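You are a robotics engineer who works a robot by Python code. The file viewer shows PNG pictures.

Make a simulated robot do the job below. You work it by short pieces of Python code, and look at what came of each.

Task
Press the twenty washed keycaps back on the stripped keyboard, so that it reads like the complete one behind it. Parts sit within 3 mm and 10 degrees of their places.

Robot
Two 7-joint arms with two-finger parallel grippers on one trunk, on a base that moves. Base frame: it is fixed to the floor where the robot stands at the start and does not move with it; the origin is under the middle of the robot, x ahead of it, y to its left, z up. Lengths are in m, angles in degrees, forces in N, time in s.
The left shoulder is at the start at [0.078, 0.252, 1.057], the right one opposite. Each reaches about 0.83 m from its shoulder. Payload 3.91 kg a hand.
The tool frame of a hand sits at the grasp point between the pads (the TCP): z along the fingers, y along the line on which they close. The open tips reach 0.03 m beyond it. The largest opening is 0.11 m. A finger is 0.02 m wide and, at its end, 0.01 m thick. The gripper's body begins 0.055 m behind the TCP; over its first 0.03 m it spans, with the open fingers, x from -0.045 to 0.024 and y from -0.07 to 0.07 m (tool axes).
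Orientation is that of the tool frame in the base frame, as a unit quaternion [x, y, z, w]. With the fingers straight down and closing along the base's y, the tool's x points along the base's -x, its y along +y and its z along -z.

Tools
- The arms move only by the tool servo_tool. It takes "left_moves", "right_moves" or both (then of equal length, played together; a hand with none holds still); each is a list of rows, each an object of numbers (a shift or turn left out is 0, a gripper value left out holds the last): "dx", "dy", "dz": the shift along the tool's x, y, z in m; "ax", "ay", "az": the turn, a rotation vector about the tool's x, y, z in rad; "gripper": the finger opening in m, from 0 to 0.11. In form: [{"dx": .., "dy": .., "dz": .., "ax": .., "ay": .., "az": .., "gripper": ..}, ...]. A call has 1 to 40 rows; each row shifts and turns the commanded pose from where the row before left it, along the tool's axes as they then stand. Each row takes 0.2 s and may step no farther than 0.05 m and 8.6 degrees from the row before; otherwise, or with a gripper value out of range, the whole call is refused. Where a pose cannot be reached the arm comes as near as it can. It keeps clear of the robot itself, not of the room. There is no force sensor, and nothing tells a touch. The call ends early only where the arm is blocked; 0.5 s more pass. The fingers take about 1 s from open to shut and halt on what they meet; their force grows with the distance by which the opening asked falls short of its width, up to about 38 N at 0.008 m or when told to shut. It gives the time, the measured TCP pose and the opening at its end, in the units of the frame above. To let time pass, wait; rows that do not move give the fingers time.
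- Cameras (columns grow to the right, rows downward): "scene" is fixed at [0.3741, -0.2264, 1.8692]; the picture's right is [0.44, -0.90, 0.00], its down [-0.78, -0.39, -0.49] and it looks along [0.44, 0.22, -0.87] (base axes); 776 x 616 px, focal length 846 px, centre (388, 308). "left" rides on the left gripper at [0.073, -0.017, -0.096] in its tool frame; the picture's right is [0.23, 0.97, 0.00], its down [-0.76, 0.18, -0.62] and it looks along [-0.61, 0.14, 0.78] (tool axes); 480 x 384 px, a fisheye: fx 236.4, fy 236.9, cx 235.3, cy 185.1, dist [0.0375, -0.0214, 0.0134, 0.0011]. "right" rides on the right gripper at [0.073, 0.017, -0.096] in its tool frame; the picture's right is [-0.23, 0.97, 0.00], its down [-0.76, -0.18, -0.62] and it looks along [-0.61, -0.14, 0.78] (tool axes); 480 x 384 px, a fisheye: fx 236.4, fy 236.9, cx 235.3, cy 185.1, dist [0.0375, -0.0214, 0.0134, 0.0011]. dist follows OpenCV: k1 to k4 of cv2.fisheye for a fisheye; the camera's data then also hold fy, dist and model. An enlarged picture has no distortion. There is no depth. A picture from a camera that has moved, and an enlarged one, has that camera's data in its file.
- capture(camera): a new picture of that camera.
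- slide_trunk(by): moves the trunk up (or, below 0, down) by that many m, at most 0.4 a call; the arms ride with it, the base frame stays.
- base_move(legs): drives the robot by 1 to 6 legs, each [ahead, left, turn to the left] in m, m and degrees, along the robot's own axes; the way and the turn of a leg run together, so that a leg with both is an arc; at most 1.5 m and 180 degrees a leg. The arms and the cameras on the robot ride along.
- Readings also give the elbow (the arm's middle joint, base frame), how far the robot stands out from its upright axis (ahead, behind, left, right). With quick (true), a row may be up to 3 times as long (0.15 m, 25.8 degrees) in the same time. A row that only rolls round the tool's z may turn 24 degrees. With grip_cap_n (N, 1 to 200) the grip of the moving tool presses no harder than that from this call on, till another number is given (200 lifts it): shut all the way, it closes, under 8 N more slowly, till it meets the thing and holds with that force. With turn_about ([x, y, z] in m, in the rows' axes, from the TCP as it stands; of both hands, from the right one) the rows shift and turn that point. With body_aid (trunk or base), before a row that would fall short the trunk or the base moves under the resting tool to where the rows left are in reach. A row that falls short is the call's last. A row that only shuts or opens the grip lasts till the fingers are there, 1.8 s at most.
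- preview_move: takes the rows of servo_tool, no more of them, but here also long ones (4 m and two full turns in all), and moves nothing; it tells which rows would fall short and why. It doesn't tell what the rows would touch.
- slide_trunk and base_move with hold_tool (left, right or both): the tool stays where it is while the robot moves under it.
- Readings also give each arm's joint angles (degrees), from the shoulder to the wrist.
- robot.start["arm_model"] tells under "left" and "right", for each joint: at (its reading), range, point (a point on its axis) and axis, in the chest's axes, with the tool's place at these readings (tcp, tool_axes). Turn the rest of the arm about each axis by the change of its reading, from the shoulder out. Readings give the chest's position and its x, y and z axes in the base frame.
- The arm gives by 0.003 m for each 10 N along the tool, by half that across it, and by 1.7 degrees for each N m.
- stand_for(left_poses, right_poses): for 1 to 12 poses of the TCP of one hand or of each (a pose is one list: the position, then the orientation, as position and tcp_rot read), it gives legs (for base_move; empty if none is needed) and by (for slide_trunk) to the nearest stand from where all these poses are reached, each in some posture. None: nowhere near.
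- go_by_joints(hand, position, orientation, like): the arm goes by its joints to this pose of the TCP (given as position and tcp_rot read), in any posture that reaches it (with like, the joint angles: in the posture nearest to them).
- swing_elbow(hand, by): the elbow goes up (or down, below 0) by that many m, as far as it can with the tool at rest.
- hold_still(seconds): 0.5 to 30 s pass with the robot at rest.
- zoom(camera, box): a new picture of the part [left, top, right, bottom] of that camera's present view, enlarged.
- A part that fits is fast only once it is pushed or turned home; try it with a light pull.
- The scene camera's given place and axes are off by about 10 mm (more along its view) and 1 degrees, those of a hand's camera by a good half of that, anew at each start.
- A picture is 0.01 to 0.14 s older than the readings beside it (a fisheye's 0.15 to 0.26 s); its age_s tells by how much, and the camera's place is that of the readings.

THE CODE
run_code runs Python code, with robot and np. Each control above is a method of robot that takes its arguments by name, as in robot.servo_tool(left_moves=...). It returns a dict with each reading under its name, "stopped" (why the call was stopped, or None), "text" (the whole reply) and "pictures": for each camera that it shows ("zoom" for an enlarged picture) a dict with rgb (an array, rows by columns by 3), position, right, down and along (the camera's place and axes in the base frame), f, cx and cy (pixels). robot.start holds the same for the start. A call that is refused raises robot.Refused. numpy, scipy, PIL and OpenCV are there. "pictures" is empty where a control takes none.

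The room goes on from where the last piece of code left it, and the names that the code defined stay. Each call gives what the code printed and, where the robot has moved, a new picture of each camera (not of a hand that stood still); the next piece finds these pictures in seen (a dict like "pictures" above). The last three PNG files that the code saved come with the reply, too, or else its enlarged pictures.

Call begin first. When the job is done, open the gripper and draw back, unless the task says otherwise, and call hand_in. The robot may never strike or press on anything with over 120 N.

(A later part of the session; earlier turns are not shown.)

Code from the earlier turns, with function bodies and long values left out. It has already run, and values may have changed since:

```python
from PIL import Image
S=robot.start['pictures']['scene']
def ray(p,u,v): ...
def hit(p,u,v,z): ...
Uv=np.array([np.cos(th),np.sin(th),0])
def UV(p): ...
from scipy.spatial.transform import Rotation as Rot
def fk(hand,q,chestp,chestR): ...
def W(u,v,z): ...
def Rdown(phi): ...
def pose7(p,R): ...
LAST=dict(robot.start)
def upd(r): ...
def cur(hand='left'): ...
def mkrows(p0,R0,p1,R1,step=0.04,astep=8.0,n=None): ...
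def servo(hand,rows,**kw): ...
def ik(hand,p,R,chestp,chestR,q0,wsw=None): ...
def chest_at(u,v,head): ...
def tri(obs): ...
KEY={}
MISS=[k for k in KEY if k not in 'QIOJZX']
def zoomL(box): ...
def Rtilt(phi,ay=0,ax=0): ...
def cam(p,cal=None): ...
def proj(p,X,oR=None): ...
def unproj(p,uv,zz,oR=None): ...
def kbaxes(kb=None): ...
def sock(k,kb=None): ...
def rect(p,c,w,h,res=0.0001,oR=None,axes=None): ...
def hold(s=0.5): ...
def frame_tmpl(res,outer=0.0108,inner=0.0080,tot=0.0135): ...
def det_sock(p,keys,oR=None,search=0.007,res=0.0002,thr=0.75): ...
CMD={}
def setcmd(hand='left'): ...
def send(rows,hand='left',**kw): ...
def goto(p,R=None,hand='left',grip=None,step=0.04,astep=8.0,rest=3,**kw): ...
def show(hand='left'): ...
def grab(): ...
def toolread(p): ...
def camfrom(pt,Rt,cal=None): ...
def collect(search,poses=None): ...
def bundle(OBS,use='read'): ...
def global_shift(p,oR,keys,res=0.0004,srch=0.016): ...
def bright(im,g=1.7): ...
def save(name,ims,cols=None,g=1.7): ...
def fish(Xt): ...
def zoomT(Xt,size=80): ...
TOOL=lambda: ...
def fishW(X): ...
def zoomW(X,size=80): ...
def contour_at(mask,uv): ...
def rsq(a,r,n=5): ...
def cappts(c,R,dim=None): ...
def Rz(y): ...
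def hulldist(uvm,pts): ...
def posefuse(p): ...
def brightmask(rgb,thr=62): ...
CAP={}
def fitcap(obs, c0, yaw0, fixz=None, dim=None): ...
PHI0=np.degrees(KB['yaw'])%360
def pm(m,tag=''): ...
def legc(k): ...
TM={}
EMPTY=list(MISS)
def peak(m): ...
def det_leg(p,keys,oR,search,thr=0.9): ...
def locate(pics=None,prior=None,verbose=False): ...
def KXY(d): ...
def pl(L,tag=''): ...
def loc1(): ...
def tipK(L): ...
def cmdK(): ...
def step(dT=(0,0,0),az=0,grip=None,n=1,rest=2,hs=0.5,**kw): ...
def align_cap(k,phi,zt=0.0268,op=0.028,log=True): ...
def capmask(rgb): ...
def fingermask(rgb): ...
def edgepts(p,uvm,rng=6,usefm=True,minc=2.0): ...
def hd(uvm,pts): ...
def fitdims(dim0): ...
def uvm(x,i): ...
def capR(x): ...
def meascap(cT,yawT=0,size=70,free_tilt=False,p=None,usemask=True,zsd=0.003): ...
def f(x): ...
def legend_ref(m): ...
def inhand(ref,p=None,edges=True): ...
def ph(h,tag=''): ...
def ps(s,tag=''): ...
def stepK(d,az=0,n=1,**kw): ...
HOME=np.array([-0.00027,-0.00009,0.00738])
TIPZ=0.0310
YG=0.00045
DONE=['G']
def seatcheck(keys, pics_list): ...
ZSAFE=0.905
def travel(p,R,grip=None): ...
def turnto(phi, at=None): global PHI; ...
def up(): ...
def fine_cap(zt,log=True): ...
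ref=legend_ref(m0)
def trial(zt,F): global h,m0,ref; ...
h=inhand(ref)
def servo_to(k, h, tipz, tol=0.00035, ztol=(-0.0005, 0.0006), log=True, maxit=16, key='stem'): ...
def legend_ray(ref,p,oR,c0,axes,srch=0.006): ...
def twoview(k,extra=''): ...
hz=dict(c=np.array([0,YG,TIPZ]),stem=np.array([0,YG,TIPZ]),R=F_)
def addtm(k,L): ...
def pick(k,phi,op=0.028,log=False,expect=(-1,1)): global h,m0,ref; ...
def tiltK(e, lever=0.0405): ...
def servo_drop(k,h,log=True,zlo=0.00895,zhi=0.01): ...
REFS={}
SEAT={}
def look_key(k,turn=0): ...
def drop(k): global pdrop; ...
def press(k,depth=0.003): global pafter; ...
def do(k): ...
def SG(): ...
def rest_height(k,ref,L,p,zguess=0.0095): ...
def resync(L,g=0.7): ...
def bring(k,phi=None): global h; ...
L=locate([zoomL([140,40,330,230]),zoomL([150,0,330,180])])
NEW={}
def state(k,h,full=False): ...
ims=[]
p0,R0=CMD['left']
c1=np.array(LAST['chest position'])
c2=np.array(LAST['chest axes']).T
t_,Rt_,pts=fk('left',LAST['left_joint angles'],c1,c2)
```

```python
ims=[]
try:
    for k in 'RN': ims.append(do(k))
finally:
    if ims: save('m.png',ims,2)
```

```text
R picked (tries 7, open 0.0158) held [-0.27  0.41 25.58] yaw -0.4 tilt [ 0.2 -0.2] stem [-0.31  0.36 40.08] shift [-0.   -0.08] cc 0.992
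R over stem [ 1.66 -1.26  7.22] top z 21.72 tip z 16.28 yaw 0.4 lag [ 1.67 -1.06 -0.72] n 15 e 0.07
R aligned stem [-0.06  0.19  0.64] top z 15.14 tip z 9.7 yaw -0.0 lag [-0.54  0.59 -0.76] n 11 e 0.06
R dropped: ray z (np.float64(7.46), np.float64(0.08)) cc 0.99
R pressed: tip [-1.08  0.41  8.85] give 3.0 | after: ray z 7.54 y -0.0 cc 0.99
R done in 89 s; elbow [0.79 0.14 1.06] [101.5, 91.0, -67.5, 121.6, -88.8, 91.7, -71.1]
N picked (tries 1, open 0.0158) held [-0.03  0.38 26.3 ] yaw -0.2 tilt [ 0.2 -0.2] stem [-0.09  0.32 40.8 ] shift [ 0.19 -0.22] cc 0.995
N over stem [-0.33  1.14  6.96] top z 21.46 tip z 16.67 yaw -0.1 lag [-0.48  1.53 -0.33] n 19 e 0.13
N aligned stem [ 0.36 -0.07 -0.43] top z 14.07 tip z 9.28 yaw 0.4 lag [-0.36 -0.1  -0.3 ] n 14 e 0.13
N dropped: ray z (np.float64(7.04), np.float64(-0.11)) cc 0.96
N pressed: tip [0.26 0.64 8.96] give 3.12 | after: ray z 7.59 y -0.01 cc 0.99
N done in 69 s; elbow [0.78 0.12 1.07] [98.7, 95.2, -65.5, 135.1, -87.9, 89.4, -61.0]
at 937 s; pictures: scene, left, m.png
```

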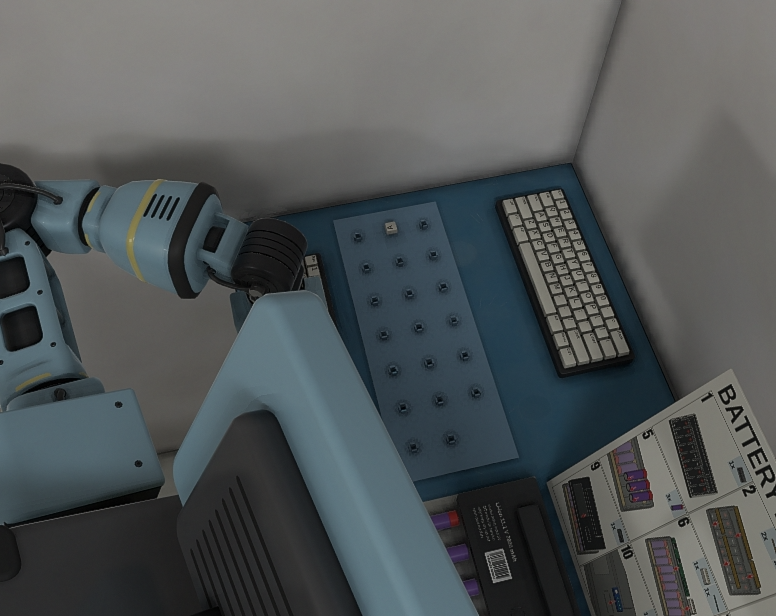

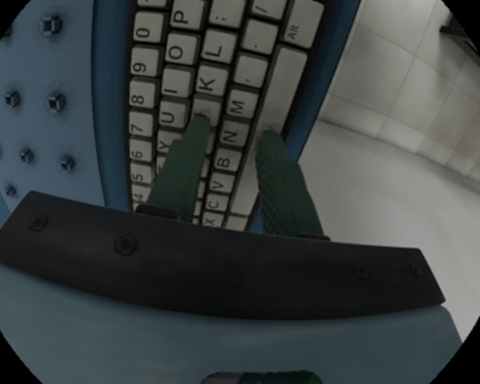

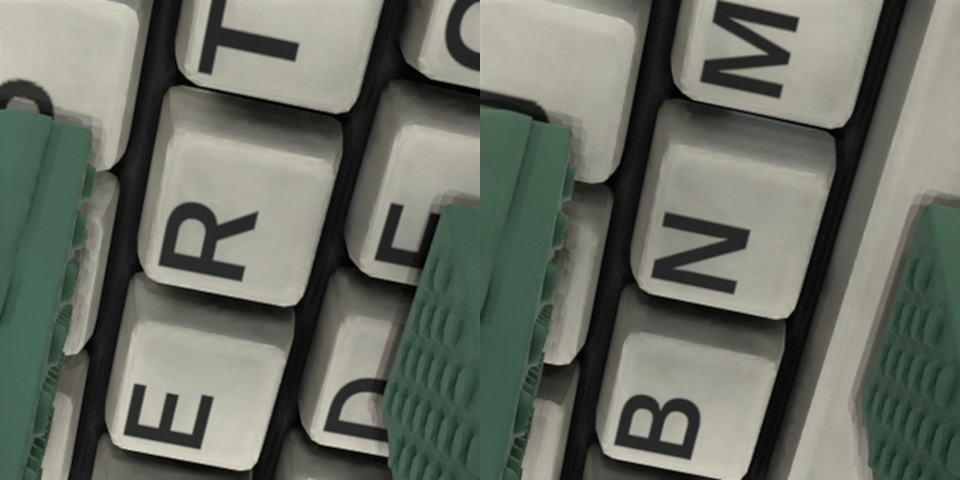

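```python
KEY.update({'Esc':(0.5,2),'Ctrl':(0.5,-2),'Fn':(2.0,-2),'Alt':(3.25,-2)})
up();turnto(PHI0,[*sock('D')[:2],0.93]);send([dict(gripper=0.07)]);turnto(PHI0+180,[*sock('S')[:2],0.93]);hold();show()
L=locate([zoomL([140,40,330,230]),zoomL([150,0,330,180])]);pl(L);print(L['keys']);resync(L)
oR=camfrom(L['p'],L['R']);ims=[];NEW={}
for k in ['Esc','Tab','Caps','Shift','Ctrl','Fn','Alt','1','2','Q']:
    u,v=fish(L['R'].T@(legc(k)-L['p']));p=zoomL([int(u)-30,max(0,int(v)-30),int(u)+30,max(0,int(v)-30)+60])
    im,_=rect(p,legc(k),0.011,0.011,0.0001,oR);g=im.astype(np.float32).mean(2);NEW[k]=(g/np.percentile(g,80)).astype(np.float32);ims.append(im)
save('m.png',ims,5)
```

```text
t 945.8 UVz [0.7548 0.4197 0.93  ] err mm [ 0.6 -0.6  0. ] rot [ 0.1 -0.1 -0.1] phi 40.6 open 0.0696 q [92.7, 96.1, -51.5, 117.9, -83.0, 96.5, 101.8] elb [0.78 0.12 1.08]
 tip-cmd (kb mm) [-1.65 -1.37 -0.96] rot [ 0.06  0.01 -0.11] read-cmd [-0.6 -0.6  0. ] n 34 e 0.04
['A', '1', '2', '3', '4', '5', '6', '7', '8', '9', 'Q', 'I', 'O', 'J', 'Z', 'X', 'G', 'H', 'T', 'E', 'B', 'C', 'F', 'Y', 'K', 'S', 'L', 'V', 'W', 'U', 'M', 'D', 'R', 'N']
at 946 s; pictures: scene, left, m.png
```

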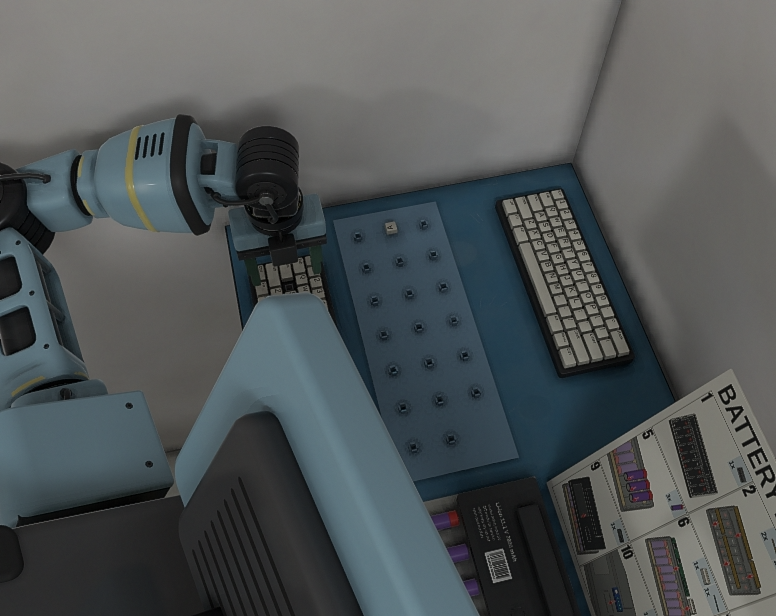

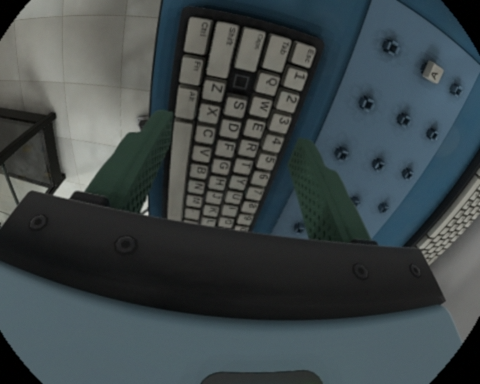

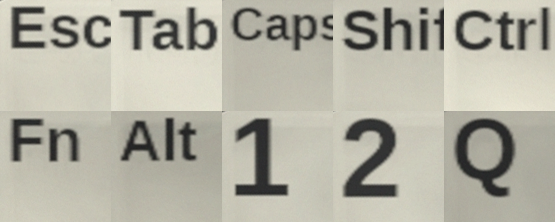

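```python
TM.update(NEW)
turnto(PHI0,[*sock('D')[:2],0.92])
pick('A',PHI0,expect=(1,-1));show()
up();turnto(PHI0,[*sock('D')[:2],ZSAFE]);turnto(PHI0+180)
bring('A',PHI0+180);show()
s=servo_drop('A',h,log=True);print(s['L']['keys'])
h2=inhand(ref);ph(h2)
save('m.png',[h2['im'],bright(s['L']['pics'][0]['rgb'])],2,1)
```

```text
A picked (tries 2, open 0.0158) held [-0.06  0.3  25.99] yaw -0.1 tilt [-0.2  0.1] stem [-0.03  0.36 40.49] shift [0.05 0.2 ] cc 0.987
t 965.1 UVz [0.8417 0.5843 0.8753] err mm [-0.6  0.7  0.1] rot [-0.3  0.  -0.3] phi 220.2 open 0.0158 q [96.5, 61.5, -46.3, 72.6, -108.3, 105.3, -97.9] elb [0.77 0.29 0.99]
A over stem [-0.92 -0.57  7.53] top z 22.03 tip z 16.98 yaw -179.7 lag [-0.56 -0.81 -0.02] n 10 e 0.08
t 976.7 UVz [0.7725 0.4218 0.8756] err mm [-0.1  1.7  0.1] rot [ 0.1 -0.2 -0. ] phi 40.5 open 0.0158 q [77.4, 98.2, -47.0, 115.8, -85.7, 85.7, 98.3] elb [0.78 0.12 1.09]
 it0 stem [-0.46  0.64  0.13] top z 14.63 tip z 9.58 yaw -179.7 lag [-0.8   0.21 -0.83] n 9 e 0.12
 it1 stem [0.45 0.38 0.23] top z 14.73 tip z 9.69 yaw -179.7 lag [-0.1   0.24 -0.68] n 9 e 0.1
 it2 stem [-0.87 -0.41  1.22] top z 15.72 tip z 10.67 yaw -179.7 lag [-0.99 -0.29  0.31] n 9 e 0.11
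 it3 stem [ 0.5  -0.08  0.08] top z 14.58 tip z 9.54 yaw -179.7 lag [-0.   -0.14 -0.29] n 9 e 0.1
 it4 stem [ 0.4  -0.11  0.18] top z 14.68 tip z 9.63 yaw -179.7 lag [ 0.14 -0.21 -0.16] n 9 e 0.1
['1', '2', 'Tab', 'Caps', 'Esc', 'Shift', 'Ctrl', 'Fn', 'Alt']
 held [-0.05  0.3  25.93] yaw -0.2 tilt [-0.4  0. ] stem [-0.05  0.41 40.43] shift [0.03 0.21] cc 0.935
at 982 s; pictures: scene, left, m.png
```

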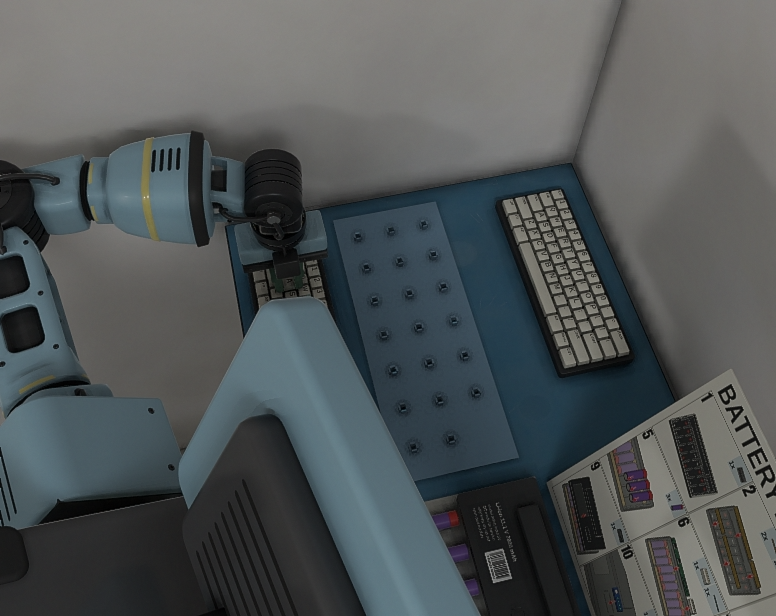

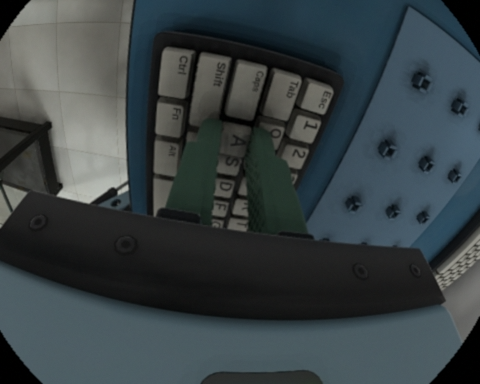

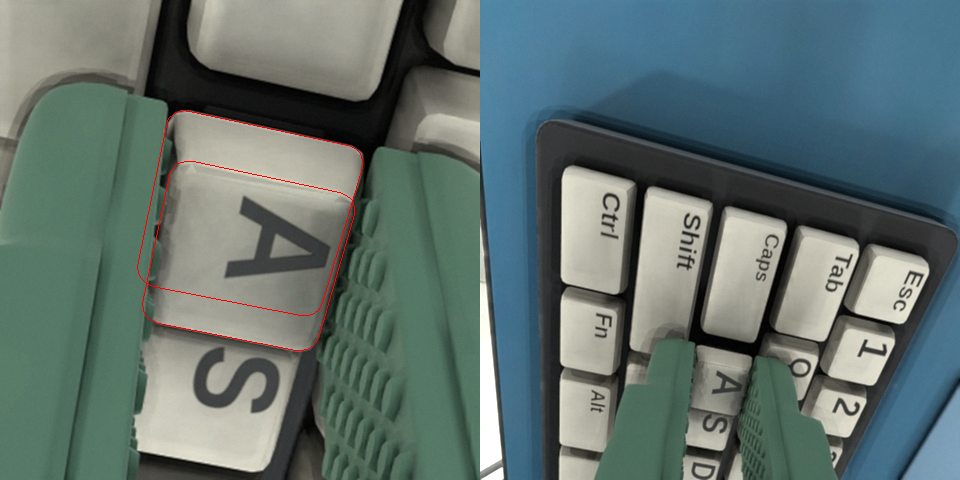

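```python
drop('A');press('A')
print(len(DONE),EMPTY)
up();goto([*sock('D')[:2],0.93]);send([dict(gripper=0.09)])
Ls=[]
def survey(k,zz,phi):
    turnto(phi,[*sock(k)[:2],zz]);send([{},{},{}]);hold(0.6)
    L=locate([zoomL([170,0,310,140]),zoomL([170,80,310,220]),zoomL([70,0,250,180]),zoomL([220,0,400,180])]);pl(L,k);resync(L,0.5);Ls.append(L)
survey('F',0.905,PHI0+180);survey('J',0.905,PHI0+180);survey('L',0.905,PHI0+180)
survey('J',0.905,PHI0);survey('F',0.905,PHI0);survey('A',0.905,PHI0)
res=seatcheck('QWERTYUIOPASDFGHJKLZXCVBNM456789',Ls)
for k,v in res.items(): print(k,'new' if k in MISS else 'orig',v)
```

```text
A dropped: ray z (np.float64(7.77), np.float64(-0.27)) cc 0.95
A pressed: tip [ 0.89 -0.31  8.93] give 3.08 | after: ray z 7.45 y 0.03 cc 0.99
20 []
F tip-cmd (kb mm) [-0.27 -0.66 -0.37] rot [0.08 0.14 0.03] read-cmd [ 0.6 -0.2 -1.5] n 39 e 0.13
J tip-cmd (kb mm) [-0.49 -0.46 -0.19] rot [0.13 0.19 0.03] read-cmd [ 0.2  0.4 -1. ] n 39 e 0.11
L tip-cmd (kb mm) [ 1.03  0.14 -0.26] rot [ 0.04 -0.13 -0.02] read-cmd [2.1 0.4 0.2] n 33 e 0.15
J tip-cmd (kb mm) [-0.01  1.29  0.73] rot [ 0.22  0.33 -0.1 ] read-cmd [1.  1.6 0.2] n 38 e 0.11
F tip-cmd (kb mm) [-0.05  0.08 -0.04] rot [ 0.31 -0.08 -0.09] read-cmd [ 1.  -0.8  0.1] n 36 e 0.09
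A tip-cmd (kb mm) [-0.25 -0.34  0.01] rot [ 0.39 -0.09 -0.09] read-cmd [-0.1  0.1  0.4] n 27 e 0.07
Q orig (np.float64(8.29), 3, 0.003)
W new (np.float64(8.3), 3, 0.004)
E new (np.float64(8.28), 5, 0.004)
R new (np.float64(8.27), 5, 0.004)
T new (np.float64(8.3), 6, 0.003)
Y new (np.float64(8.31), 5, 0.004)
U new (np.float64(8.31), 5, 0.004)
I orig (np.float64(8.26), 5, 0.003)
O orig (np.float64(8.27), 3, 0.001)
P new (np.float64(8.33), 3, 0.004)
A new (np.float64(8.31), 3, 0.005)
S new (np.float64(8.34), 3, 0.003)
D new (np.float64(8.32), 5, 0.006)
F new (np.float64(8.33), 5, 0.005)
G new (np.float64(8.31), 6, 0.003)
H new (np.float64(8.23), 5, 0.003)
J orig (np.float64(8.26), 5, 0.003)
K new (np.float64(8.27), 5, 0.003)
L new (np.float64(8.23), 3, 0.002)
Z orig (np.float64(8.25), 3, 0.002)
X orig (np.float64(8.27), 4, 0.004)
C new (np.float64(8.32), 5, 0.005)
V new (np.float64(8.23), 5, 0.006)
B new (np.float64(8.28), 6, 0.002)
N new (np.float64(8.32), 5, 0.005)
M new (np.float64(8.28), 5, 0.006)
4 orig (np.float64(8.26), 4, 0.003)
5 orig (np.float64(8.22), 6, 0.009)
6 orig (np.float64(8.24), 5, 0.006)
7 orig (np.float64(8.26), 5, 0.003)
8 orig (np.float64(8.27), 5, 0.003)
9 orig (np.float64(8.28), 4, 0.003)
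at 1010 s; pictures: scene, left, 2130_zoom.png, 2131_zoom.png, 2132_zoom.png
```

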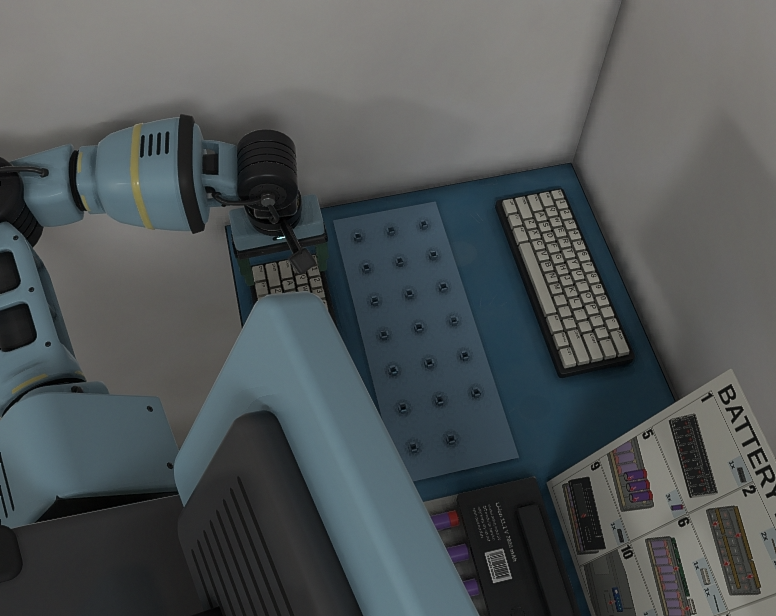

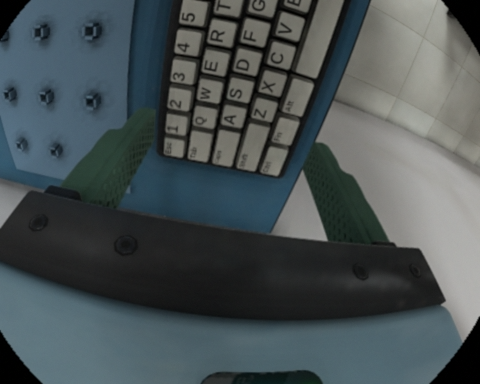

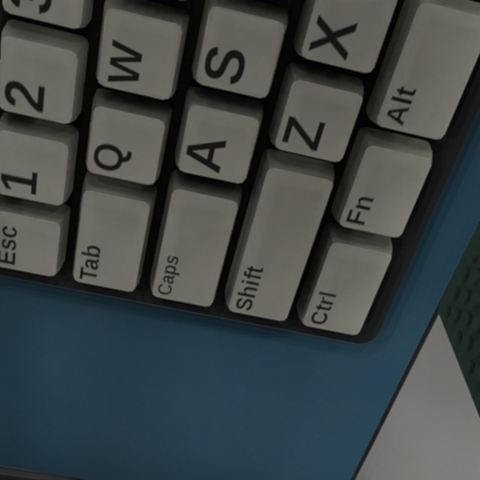

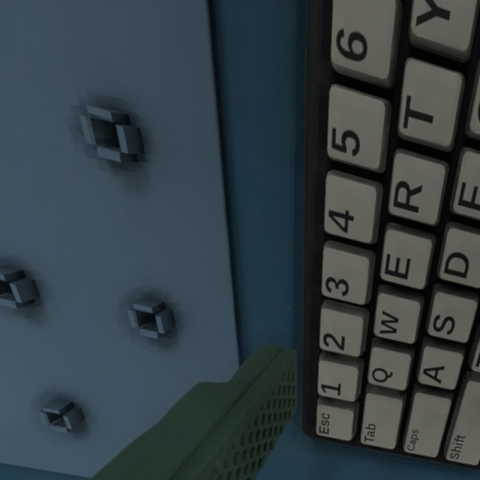

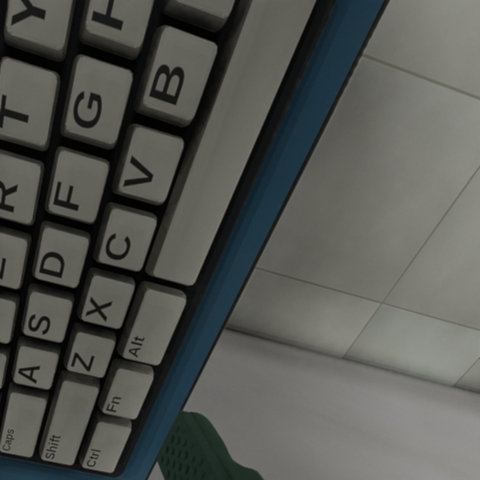

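```python
ref=REFS['M']
turnto(PHI0,[*sock('M')[:2],ZSAFE]);send([dict(gripper=0.028)])
goto(sock('M')+[0,0,0.0165+TIPZ],step=0.012);hold()
z_,y_,cc,p,L=look_key('M');print('before',z_*1000,y_*1000);resync(L,0.5)
s=state('M',hz);stepK(np.r_[-s['tip'][:2],0.0100-s['tip'][2]])
for it in range(6):
    s=state('M',hz)
    if np.abs(s['tip'][:2]).max()<0.0006: break
    stepK(np.r_[-s['tip'][:2]*0.6,0])
press('M')
for k,(a_,b_) in SEAT.items(): print(k,round((a_-0.00753)*530,2),round(b_*1000,2),end=' | ')
```

```text
before 7.7009681337139035 -0.049861114864476454
M pressed: tip [0.5  0.22 9.  ] give 3.15 | after: ray z 7.71 y -0.05 cc 0.98
T 0.01 -0.05 | E -0.03 0.01 | B 0.02 -0.01 | C 0.03 -0.03 | F -0.0 -0.06 | Y -0.0 0.01 | K -0.0 -0.01 | S 0.0 0.0 | L -0.05 0.02 | P 0.03 -0.09 | V 0.06 -0.02 | W 0.04 -0.02 | U -0.04 0.02 | M 0.09 -0.05 | D 0.01 0.04 | R 0.0 -0.0 | N 0.03 -0.01 | A -0.04 0.03 |
at 1026 s; pictures: scene, left, 2153_zoom.png, 2157_zoom.png, 2158_zoom.png
```

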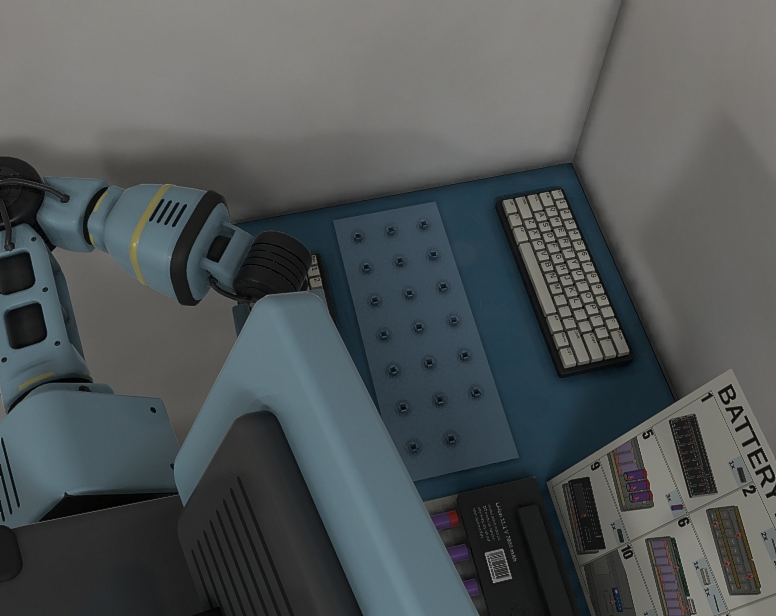

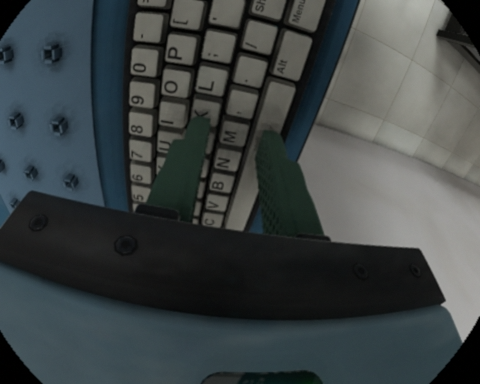

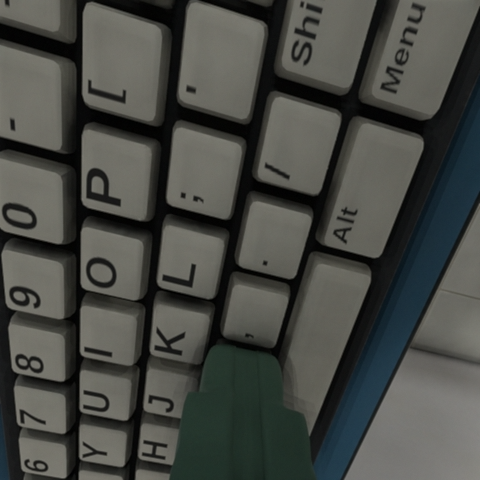

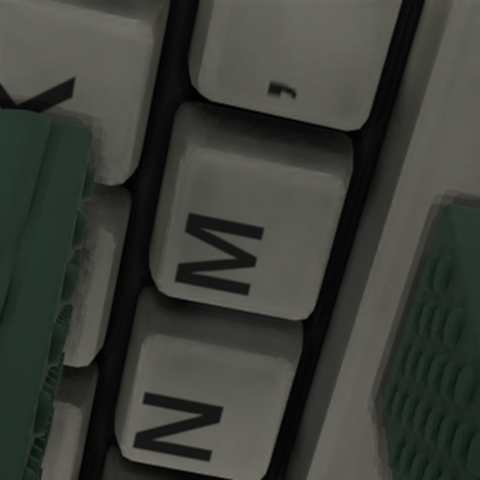

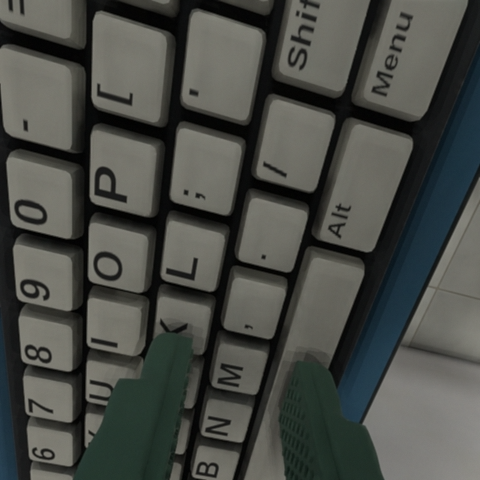

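```python
up();goto(W(0.63,0.39,1.02),Rdown(PHI0),grip=0.11);show()
x,y,hd_=LAST['robot x, y, heading']
d=Rot.from_euler('z',-hd_,degrees=True).apply(W(-0.03,-0.17,0))
r=upd(robot.base_move(legs=[[float(d[0]),float(d[1]),0]]));setcmd();hold(1.0);show();print(LAST['robot x, y, heading'],LAST['right_opening'])
a2=robot.zoom(camera='scene',box=[230,235,400,475])['pictures']['zoom']
c2_=robot.zoom(camera='scene',box=[480,170,650,390])['pictures']['zoom']
im=np.vstack([np.rot90(a2['rgb'][:,170:560]),np.rot90(c2_['rgb'][:,180:600])])
Image.fromarray(bright(im,1.6)).resize((im.shape[1]*2,im.shape[0]*2),Image.LANCZOS).save('final.png')
now=robot.capture(camera='scene')['pictures']['scene']['rgb']
save('cmp.png',[S['rgb'],now],2,1.3)
```

```text
t 1028.8 UVz [0.6278 0.3897 1.0232] err mm [-2.2 -0.3  3.2] rot [ 0.1  0.1 -0. ] phi 220.5 open 0.11 q [100.5, 84.6, -34.3, 134.7, -65.8, 115.1, -47.0] elb [0.79 0.17 1.07]
t 1031.7 UVz [0.5984 0.2174 1.0216] err mm [ 0.1  0.1 -0.2] rot [-0.1  0.1 -0. ] phi 220.6 open 0.11 q [100.5, 84.8, -34.3, 134.7, -65.8, 115.0, -47.2] elb [ 0.76 -0.01  1.07]
[0.123, 0.1085, -37.9] 0.1102
at 1032 s; pictures: scene, right, left, final.png, cmp.png
```

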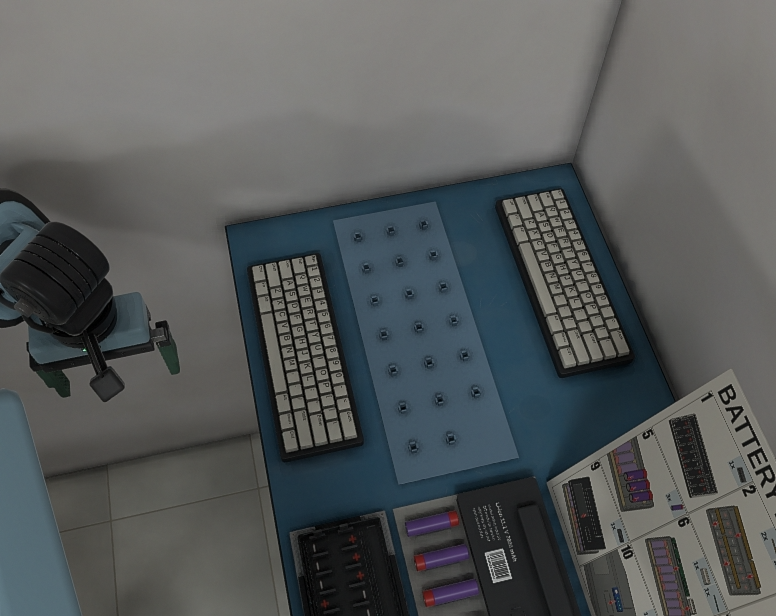

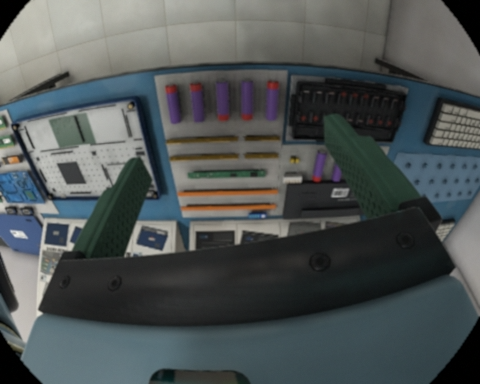

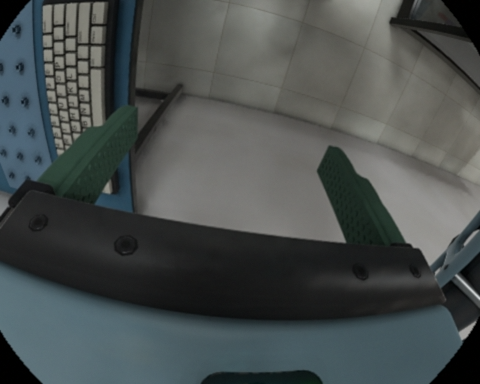

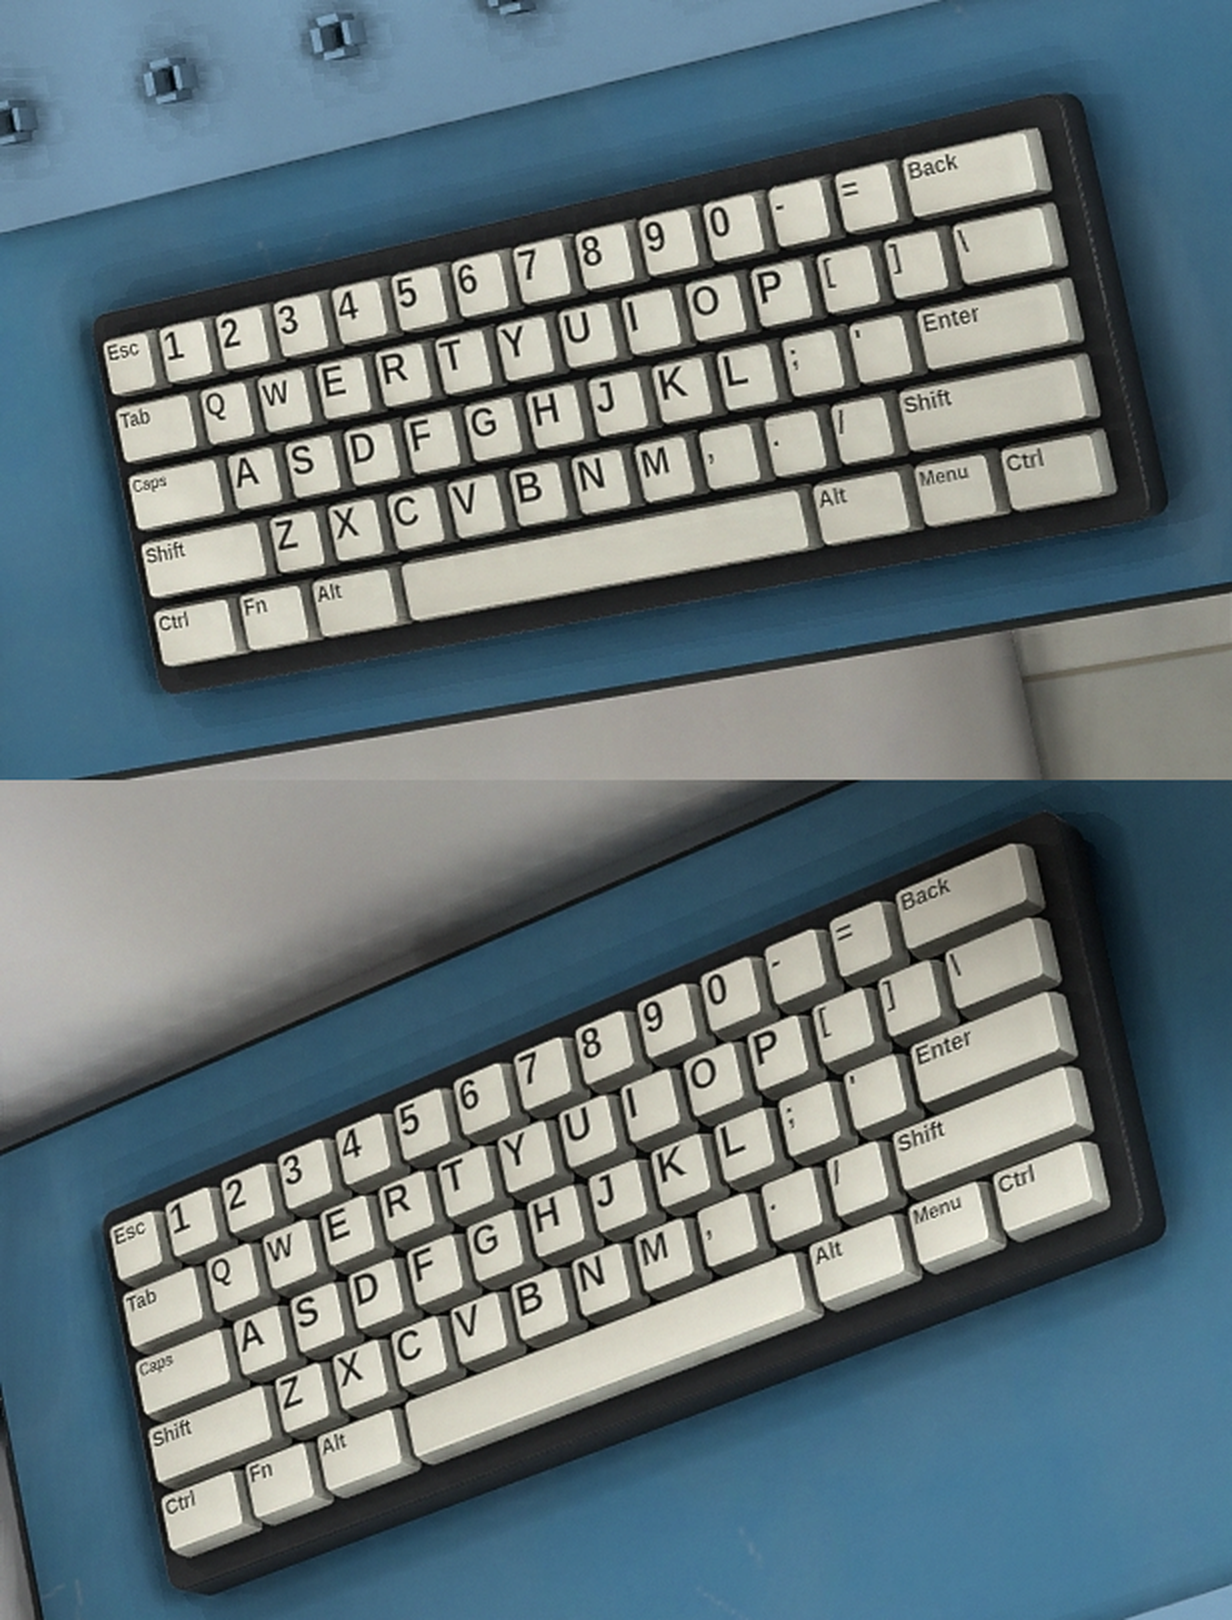

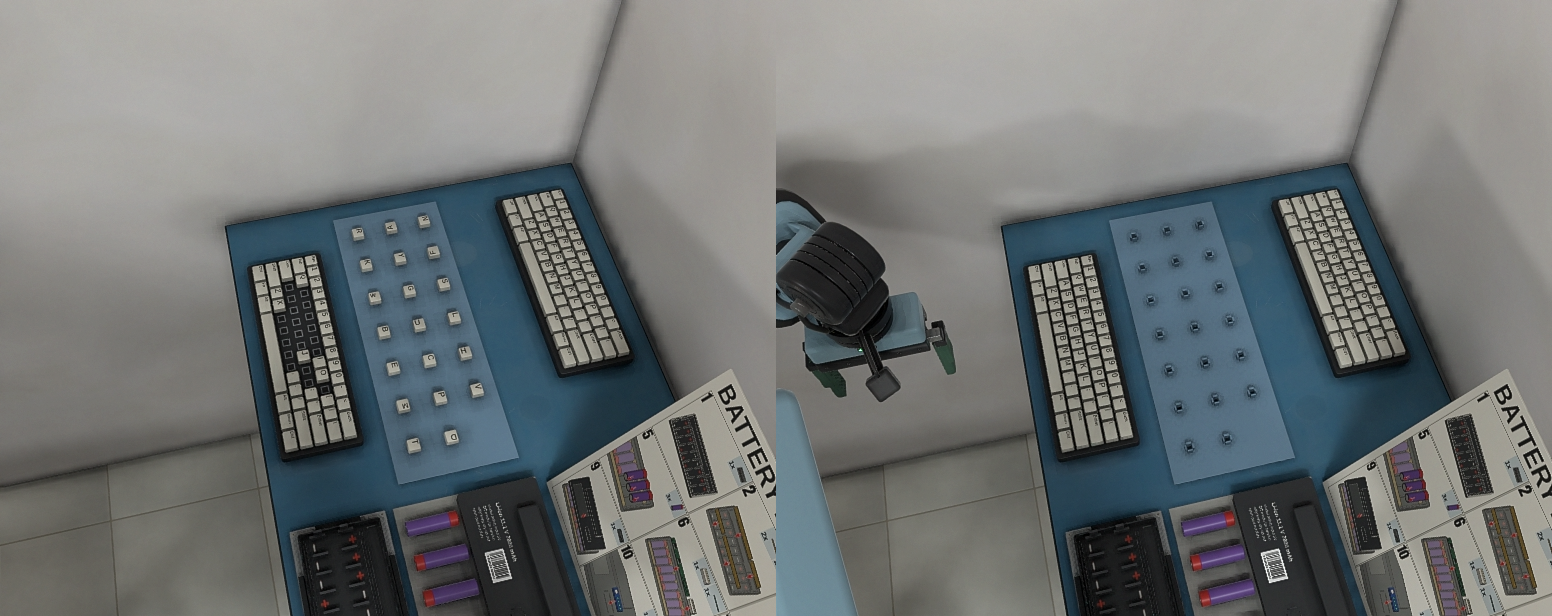

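Request:
hand_in()

```text
Handed in.
```

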